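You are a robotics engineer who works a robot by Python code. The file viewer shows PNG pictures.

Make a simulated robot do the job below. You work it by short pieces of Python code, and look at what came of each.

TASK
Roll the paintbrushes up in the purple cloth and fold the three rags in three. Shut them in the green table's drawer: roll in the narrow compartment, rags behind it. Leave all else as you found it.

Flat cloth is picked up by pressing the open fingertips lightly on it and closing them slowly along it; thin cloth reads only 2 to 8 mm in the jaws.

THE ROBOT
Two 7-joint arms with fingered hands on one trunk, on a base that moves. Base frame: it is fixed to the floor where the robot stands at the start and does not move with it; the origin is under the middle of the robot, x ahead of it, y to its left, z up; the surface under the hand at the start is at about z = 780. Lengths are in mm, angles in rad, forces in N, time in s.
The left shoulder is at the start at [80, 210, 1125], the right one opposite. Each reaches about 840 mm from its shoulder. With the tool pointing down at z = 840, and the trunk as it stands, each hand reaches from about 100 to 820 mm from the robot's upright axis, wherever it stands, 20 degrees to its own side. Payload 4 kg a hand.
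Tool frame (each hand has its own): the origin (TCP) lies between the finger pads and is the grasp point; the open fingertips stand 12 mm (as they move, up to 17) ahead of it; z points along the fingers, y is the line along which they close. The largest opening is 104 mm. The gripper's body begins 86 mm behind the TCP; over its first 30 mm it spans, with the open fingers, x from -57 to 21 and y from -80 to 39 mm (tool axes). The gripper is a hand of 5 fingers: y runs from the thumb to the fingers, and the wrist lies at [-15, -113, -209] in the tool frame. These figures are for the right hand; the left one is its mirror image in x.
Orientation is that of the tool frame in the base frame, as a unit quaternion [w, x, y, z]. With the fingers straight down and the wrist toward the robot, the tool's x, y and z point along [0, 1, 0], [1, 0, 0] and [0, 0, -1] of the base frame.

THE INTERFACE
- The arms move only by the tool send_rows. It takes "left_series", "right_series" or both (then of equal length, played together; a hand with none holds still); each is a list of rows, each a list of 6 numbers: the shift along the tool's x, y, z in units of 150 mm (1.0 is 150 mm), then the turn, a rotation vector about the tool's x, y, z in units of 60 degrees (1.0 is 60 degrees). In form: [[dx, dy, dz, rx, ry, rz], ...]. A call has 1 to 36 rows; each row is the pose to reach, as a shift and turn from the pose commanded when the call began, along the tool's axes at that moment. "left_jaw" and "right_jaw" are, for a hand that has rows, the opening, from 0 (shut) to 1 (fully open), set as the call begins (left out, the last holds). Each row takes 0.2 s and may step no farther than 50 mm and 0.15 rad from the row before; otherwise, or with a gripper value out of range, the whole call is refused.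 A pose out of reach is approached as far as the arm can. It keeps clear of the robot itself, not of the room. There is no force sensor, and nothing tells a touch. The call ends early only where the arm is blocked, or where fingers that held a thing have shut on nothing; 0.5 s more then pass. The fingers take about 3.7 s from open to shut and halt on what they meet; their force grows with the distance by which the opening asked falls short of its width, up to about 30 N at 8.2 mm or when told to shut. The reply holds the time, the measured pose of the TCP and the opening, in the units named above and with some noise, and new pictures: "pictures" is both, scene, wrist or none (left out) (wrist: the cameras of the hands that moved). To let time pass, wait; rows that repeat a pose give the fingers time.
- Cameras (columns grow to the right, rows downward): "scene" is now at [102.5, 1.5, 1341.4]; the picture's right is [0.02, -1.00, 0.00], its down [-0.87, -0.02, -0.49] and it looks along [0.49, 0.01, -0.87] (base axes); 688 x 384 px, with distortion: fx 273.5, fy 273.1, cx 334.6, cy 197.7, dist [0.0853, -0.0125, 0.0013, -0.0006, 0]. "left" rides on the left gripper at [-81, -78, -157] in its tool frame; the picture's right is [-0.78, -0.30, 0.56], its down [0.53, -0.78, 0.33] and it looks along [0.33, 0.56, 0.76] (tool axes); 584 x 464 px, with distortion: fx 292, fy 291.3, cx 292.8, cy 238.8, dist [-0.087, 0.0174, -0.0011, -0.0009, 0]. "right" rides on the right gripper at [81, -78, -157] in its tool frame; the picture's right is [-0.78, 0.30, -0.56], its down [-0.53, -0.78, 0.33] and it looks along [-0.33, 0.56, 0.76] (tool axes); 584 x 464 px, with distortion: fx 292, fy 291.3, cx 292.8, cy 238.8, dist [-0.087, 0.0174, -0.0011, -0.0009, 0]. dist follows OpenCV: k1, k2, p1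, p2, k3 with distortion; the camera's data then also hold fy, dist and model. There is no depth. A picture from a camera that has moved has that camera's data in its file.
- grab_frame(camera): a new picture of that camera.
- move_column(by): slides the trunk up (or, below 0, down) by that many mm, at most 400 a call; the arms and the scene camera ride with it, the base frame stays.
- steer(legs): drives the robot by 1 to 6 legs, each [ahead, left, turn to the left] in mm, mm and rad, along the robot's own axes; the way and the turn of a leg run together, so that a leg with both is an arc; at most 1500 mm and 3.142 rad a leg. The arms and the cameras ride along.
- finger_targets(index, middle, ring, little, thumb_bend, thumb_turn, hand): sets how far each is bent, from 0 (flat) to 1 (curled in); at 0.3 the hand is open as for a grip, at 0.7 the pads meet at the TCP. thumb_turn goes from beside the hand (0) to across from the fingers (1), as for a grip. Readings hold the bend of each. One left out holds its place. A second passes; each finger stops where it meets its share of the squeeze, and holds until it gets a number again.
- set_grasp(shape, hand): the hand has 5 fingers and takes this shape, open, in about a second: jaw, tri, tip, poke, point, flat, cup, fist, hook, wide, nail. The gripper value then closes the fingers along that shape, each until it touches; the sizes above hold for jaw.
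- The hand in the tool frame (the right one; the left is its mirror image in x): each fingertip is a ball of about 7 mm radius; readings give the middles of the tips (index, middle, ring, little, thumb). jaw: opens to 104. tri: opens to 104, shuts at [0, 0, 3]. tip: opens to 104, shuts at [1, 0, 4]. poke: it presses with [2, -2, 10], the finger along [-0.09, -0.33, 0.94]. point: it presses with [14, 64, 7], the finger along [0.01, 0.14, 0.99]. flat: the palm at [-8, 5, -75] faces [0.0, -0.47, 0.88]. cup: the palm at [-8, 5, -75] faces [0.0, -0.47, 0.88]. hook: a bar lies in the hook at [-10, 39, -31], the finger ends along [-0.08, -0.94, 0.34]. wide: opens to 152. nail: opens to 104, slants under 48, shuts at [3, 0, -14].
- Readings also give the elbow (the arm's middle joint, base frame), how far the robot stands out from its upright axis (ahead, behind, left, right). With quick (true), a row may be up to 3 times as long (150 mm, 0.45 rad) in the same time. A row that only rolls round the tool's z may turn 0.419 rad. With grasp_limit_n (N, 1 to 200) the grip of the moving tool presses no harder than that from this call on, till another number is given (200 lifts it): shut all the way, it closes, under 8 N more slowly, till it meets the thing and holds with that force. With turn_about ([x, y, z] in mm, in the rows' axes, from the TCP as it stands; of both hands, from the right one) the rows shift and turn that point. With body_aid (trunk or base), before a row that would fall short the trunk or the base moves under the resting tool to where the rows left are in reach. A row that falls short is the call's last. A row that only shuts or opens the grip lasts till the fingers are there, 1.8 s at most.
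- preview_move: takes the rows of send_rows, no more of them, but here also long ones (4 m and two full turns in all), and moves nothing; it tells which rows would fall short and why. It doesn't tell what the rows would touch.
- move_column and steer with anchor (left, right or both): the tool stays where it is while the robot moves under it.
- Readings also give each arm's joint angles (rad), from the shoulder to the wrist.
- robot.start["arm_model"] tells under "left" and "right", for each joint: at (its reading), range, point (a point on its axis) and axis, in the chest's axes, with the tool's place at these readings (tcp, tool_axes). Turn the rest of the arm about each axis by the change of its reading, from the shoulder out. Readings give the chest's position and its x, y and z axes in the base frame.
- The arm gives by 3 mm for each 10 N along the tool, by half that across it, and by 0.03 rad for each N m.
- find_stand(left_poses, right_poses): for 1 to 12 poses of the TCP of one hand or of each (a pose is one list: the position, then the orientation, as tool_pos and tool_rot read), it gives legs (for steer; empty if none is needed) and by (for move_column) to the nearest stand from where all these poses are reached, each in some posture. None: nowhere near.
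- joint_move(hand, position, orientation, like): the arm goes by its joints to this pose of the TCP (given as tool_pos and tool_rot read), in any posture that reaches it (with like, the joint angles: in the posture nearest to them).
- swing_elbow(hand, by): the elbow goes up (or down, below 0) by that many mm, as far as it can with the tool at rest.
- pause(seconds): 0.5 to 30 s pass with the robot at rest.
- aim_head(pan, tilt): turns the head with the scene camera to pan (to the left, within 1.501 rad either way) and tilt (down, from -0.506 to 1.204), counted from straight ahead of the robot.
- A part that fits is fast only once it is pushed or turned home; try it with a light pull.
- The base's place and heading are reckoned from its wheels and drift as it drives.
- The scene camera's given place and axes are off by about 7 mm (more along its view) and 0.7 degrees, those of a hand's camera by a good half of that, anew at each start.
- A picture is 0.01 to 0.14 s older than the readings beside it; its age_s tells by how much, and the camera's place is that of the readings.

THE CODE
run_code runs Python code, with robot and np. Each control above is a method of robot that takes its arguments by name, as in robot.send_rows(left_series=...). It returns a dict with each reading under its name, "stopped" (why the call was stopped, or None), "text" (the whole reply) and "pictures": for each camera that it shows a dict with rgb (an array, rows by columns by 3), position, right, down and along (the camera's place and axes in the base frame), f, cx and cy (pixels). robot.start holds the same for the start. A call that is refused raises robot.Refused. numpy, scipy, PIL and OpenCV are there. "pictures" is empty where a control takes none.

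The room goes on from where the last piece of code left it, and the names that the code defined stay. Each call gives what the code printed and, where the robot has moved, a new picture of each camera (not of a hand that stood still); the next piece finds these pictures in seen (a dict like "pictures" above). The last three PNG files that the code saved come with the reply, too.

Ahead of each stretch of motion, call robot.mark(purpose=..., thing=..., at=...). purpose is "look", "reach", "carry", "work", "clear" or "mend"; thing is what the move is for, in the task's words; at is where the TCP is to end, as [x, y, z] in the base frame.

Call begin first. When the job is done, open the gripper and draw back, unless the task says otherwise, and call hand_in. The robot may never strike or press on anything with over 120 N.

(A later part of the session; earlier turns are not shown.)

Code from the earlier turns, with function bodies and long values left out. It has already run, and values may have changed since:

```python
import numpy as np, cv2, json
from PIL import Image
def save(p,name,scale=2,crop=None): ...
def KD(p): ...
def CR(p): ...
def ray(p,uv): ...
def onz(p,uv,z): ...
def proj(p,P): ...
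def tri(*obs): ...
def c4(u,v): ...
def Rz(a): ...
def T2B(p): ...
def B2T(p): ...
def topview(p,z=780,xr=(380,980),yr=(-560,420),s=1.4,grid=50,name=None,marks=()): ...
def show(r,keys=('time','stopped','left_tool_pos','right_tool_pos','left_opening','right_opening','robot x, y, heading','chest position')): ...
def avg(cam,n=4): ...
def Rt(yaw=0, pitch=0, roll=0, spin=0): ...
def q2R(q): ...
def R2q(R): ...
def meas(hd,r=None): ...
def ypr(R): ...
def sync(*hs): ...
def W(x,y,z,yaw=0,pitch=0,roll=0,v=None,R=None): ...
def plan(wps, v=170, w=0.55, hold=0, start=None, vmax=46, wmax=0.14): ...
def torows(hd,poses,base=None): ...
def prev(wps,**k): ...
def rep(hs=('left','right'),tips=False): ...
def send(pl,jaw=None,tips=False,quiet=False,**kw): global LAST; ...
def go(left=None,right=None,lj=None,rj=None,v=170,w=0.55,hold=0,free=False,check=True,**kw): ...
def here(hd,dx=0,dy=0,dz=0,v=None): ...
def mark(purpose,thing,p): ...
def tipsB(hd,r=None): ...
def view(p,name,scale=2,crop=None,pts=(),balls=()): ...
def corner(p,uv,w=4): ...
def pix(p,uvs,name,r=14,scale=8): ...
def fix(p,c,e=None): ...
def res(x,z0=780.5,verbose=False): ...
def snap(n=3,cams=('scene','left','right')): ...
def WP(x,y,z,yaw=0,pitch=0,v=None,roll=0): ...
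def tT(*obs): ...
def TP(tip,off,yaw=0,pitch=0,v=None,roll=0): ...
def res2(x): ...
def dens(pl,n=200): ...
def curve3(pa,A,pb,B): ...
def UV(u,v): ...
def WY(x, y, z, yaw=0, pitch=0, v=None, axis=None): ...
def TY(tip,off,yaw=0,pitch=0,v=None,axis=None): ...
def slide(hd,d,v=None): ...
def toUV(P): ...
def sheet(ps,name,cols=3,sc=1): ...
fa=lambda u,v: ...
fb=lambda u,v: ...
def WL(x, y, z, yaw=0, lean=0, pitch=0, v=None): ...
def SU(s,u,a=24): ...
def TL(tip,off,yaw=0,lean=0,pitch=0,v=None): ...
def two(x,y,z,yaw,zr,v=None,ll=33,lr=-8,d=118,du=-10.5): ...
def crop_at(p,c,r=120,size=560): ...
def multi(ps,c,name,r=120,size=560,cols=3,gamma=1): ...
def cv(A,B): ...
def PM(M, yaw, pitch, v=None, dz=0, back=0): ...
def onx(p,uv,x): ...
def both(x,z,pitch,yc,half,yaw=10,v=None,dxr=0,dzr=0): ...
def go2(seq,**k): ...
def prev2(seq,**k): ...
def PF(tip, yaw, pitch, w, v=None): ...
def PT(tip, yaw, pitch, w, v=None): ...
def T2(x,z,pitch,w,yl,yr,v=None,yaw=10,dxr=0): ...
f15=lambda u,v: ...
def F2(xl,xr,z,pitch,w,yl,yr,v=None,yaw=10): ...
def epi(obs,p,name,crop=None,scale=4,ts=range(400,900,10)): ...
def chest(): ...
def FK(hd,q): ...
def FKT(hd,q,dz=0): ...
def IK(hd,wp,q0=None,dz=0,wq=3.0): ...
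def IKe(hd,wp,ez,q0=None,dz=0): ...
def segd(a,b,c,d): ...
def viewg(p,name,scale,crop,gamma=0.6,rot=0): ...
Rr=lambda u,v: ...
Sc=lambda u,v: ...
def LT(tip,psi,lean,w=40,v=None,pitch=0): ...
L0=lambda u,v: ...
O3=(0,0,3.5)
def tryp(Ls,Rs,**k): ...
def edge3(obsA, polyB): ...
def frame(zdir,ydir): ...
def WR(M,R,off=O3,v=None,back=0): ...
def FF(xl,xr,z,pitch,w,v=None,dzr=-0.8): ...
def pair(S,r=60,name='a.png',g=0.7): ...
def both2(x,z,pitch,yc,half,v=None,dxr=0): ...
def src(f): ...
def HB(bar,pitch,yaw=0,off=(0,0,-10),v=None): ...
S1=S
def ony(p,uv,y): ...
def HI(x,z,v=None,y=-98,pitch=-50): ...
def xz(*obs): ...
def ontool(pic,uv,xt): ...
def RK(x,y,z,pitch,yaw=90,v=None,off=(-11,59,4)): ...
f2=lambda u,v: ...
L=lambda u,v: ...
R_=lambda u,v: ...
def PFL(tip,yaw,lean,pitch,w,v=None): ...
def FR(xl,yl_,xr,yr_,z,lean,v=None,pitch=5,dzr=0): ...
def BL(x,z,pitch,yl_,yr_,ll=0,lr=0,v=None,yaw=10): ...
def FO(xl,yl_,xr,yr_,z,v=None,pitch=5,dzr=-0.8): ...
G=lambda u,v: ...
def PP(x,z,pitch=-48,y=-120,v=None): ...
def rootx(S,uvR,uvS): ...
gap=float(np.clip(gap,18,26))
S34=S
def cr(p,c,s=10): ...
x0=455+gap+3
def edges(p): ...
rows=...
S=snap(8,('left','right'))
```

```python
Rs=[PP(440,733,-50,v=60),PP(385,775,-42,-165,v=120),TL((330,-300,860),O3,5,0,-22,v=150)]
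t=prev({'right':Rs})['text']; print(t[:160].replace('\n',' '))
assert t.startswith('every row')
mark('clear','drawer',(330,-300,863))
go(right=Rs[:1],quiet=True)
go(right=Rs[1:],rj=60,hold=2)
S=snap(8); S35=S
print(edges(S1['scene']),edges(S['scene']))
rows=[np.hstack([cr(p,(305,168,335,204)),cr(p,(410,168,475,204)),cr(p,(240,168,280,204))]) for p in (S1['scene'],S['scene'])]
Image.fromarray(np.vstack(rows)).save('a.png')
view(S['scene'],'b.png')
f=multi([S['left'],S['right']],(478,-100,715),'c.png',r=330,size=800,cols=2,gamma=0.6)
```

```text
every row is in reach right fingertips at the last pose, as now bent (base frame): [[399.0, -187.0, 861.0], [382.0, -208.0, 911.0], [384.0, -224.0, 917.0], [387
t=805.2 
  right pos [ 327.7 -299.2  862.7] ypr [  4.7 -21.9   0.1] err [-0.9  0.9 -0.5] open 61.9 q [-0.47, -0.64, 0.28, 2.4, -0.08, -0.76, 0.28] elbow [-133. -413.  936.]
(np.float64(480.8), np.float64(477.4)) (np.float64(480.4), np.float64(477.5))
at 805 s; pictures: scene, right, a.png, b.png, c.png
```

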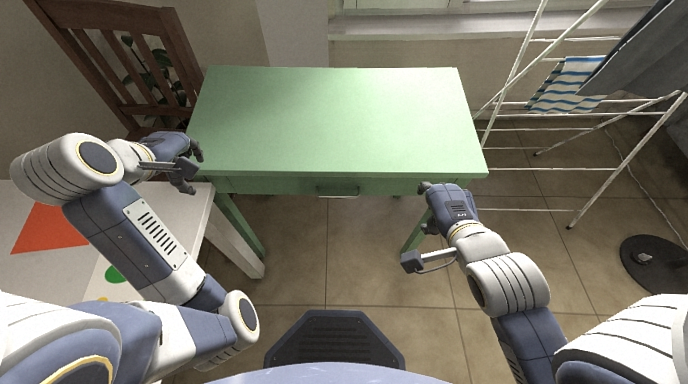

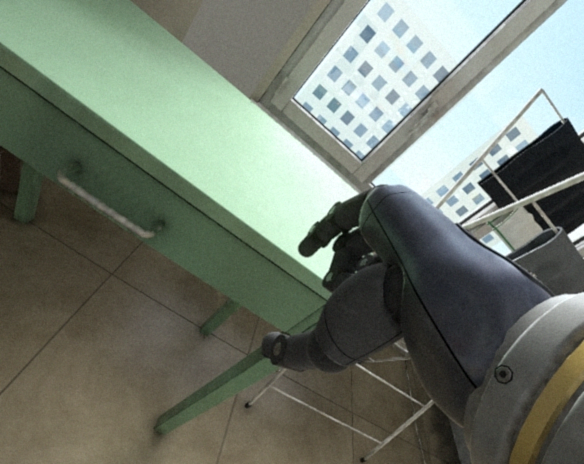

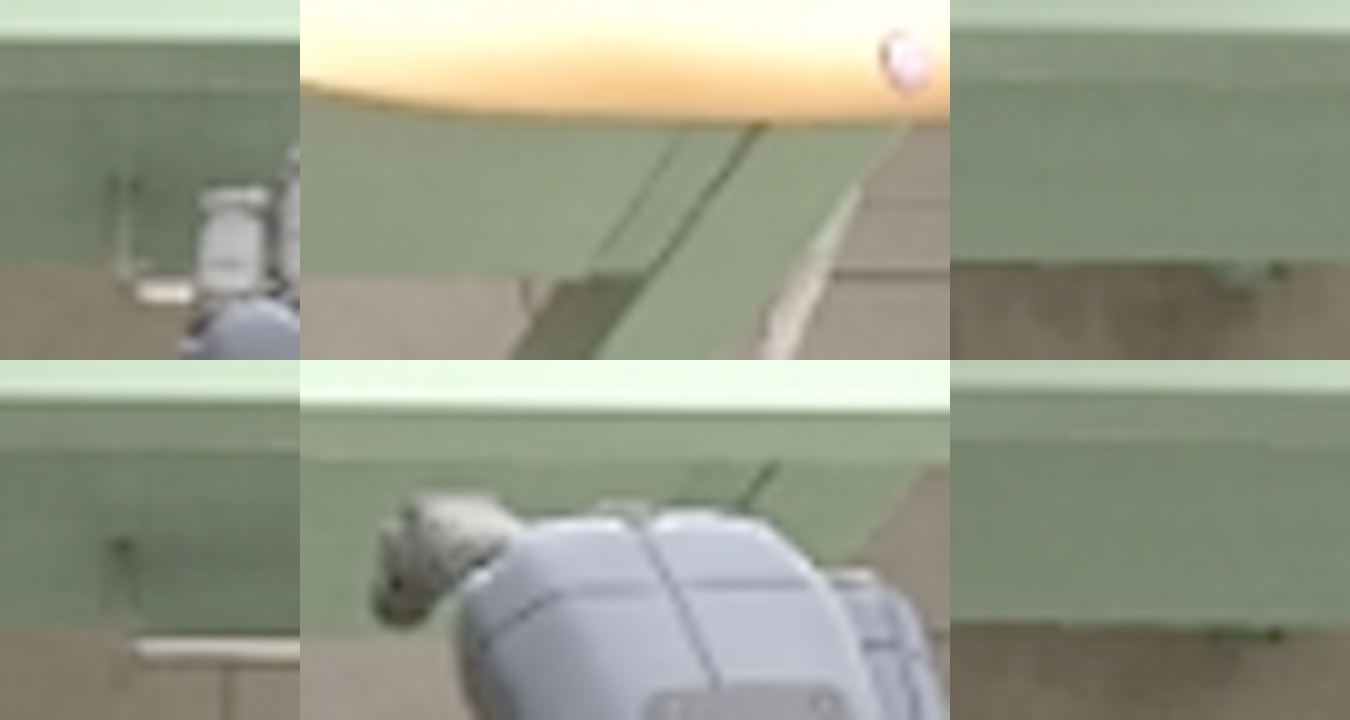

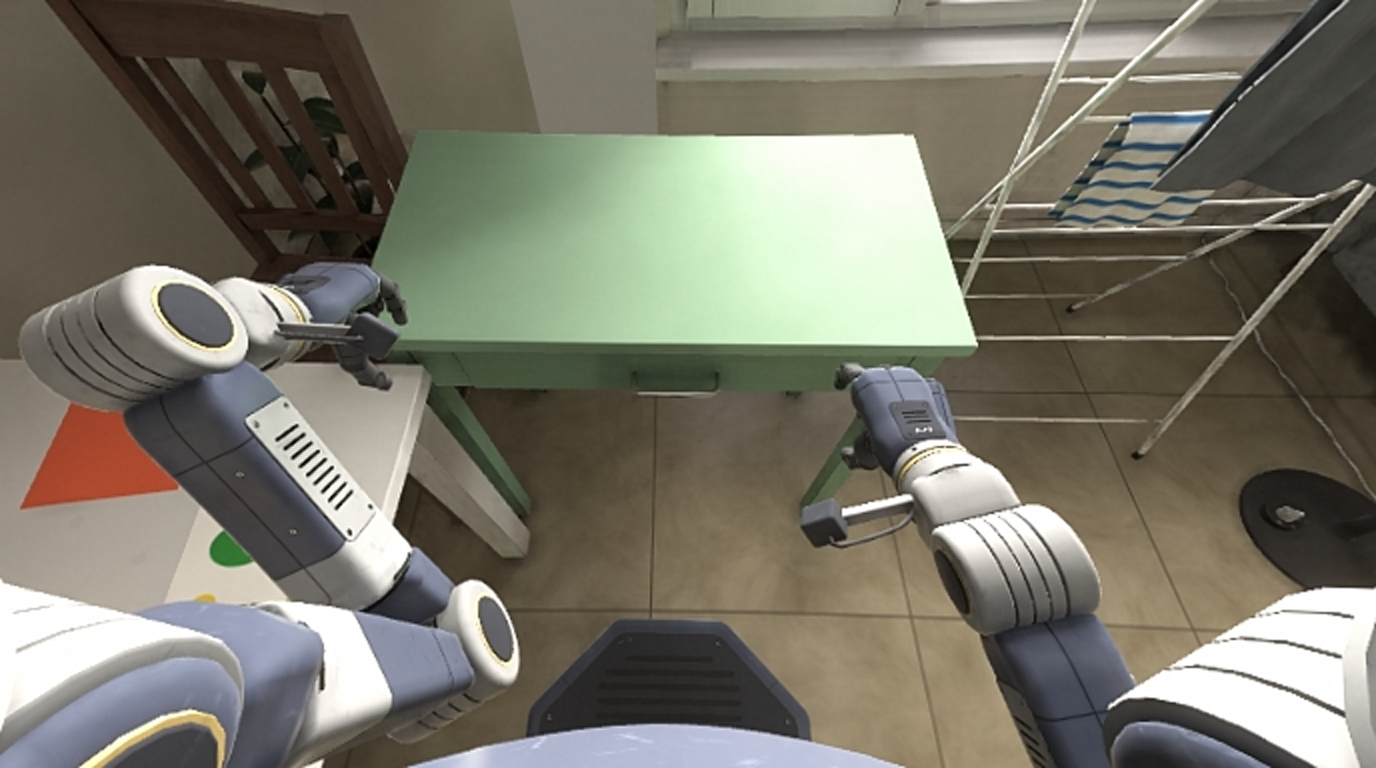

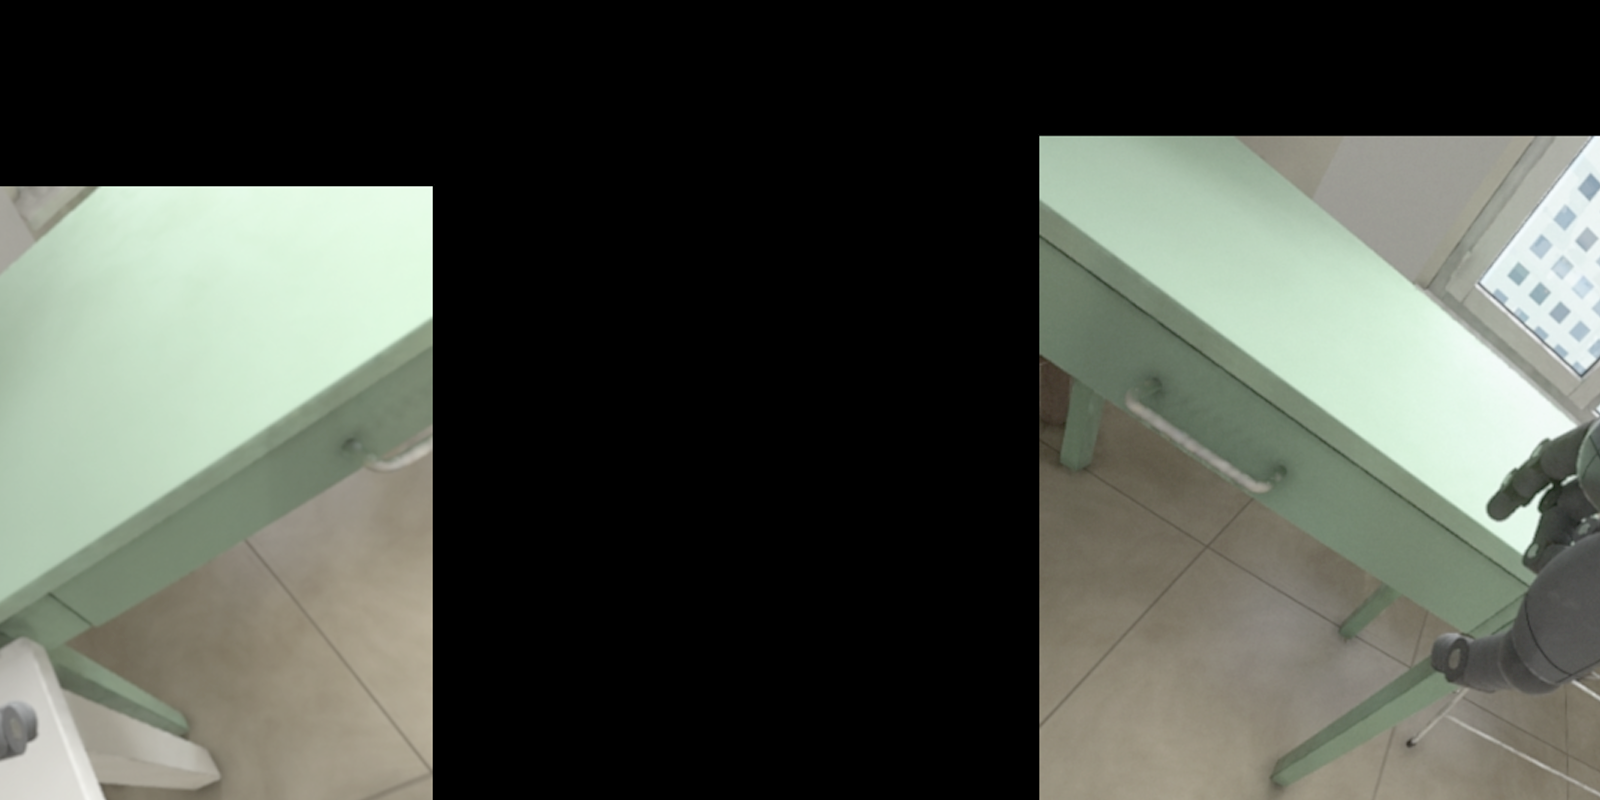

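Request:
hand_in()

```text
Handed in.
```

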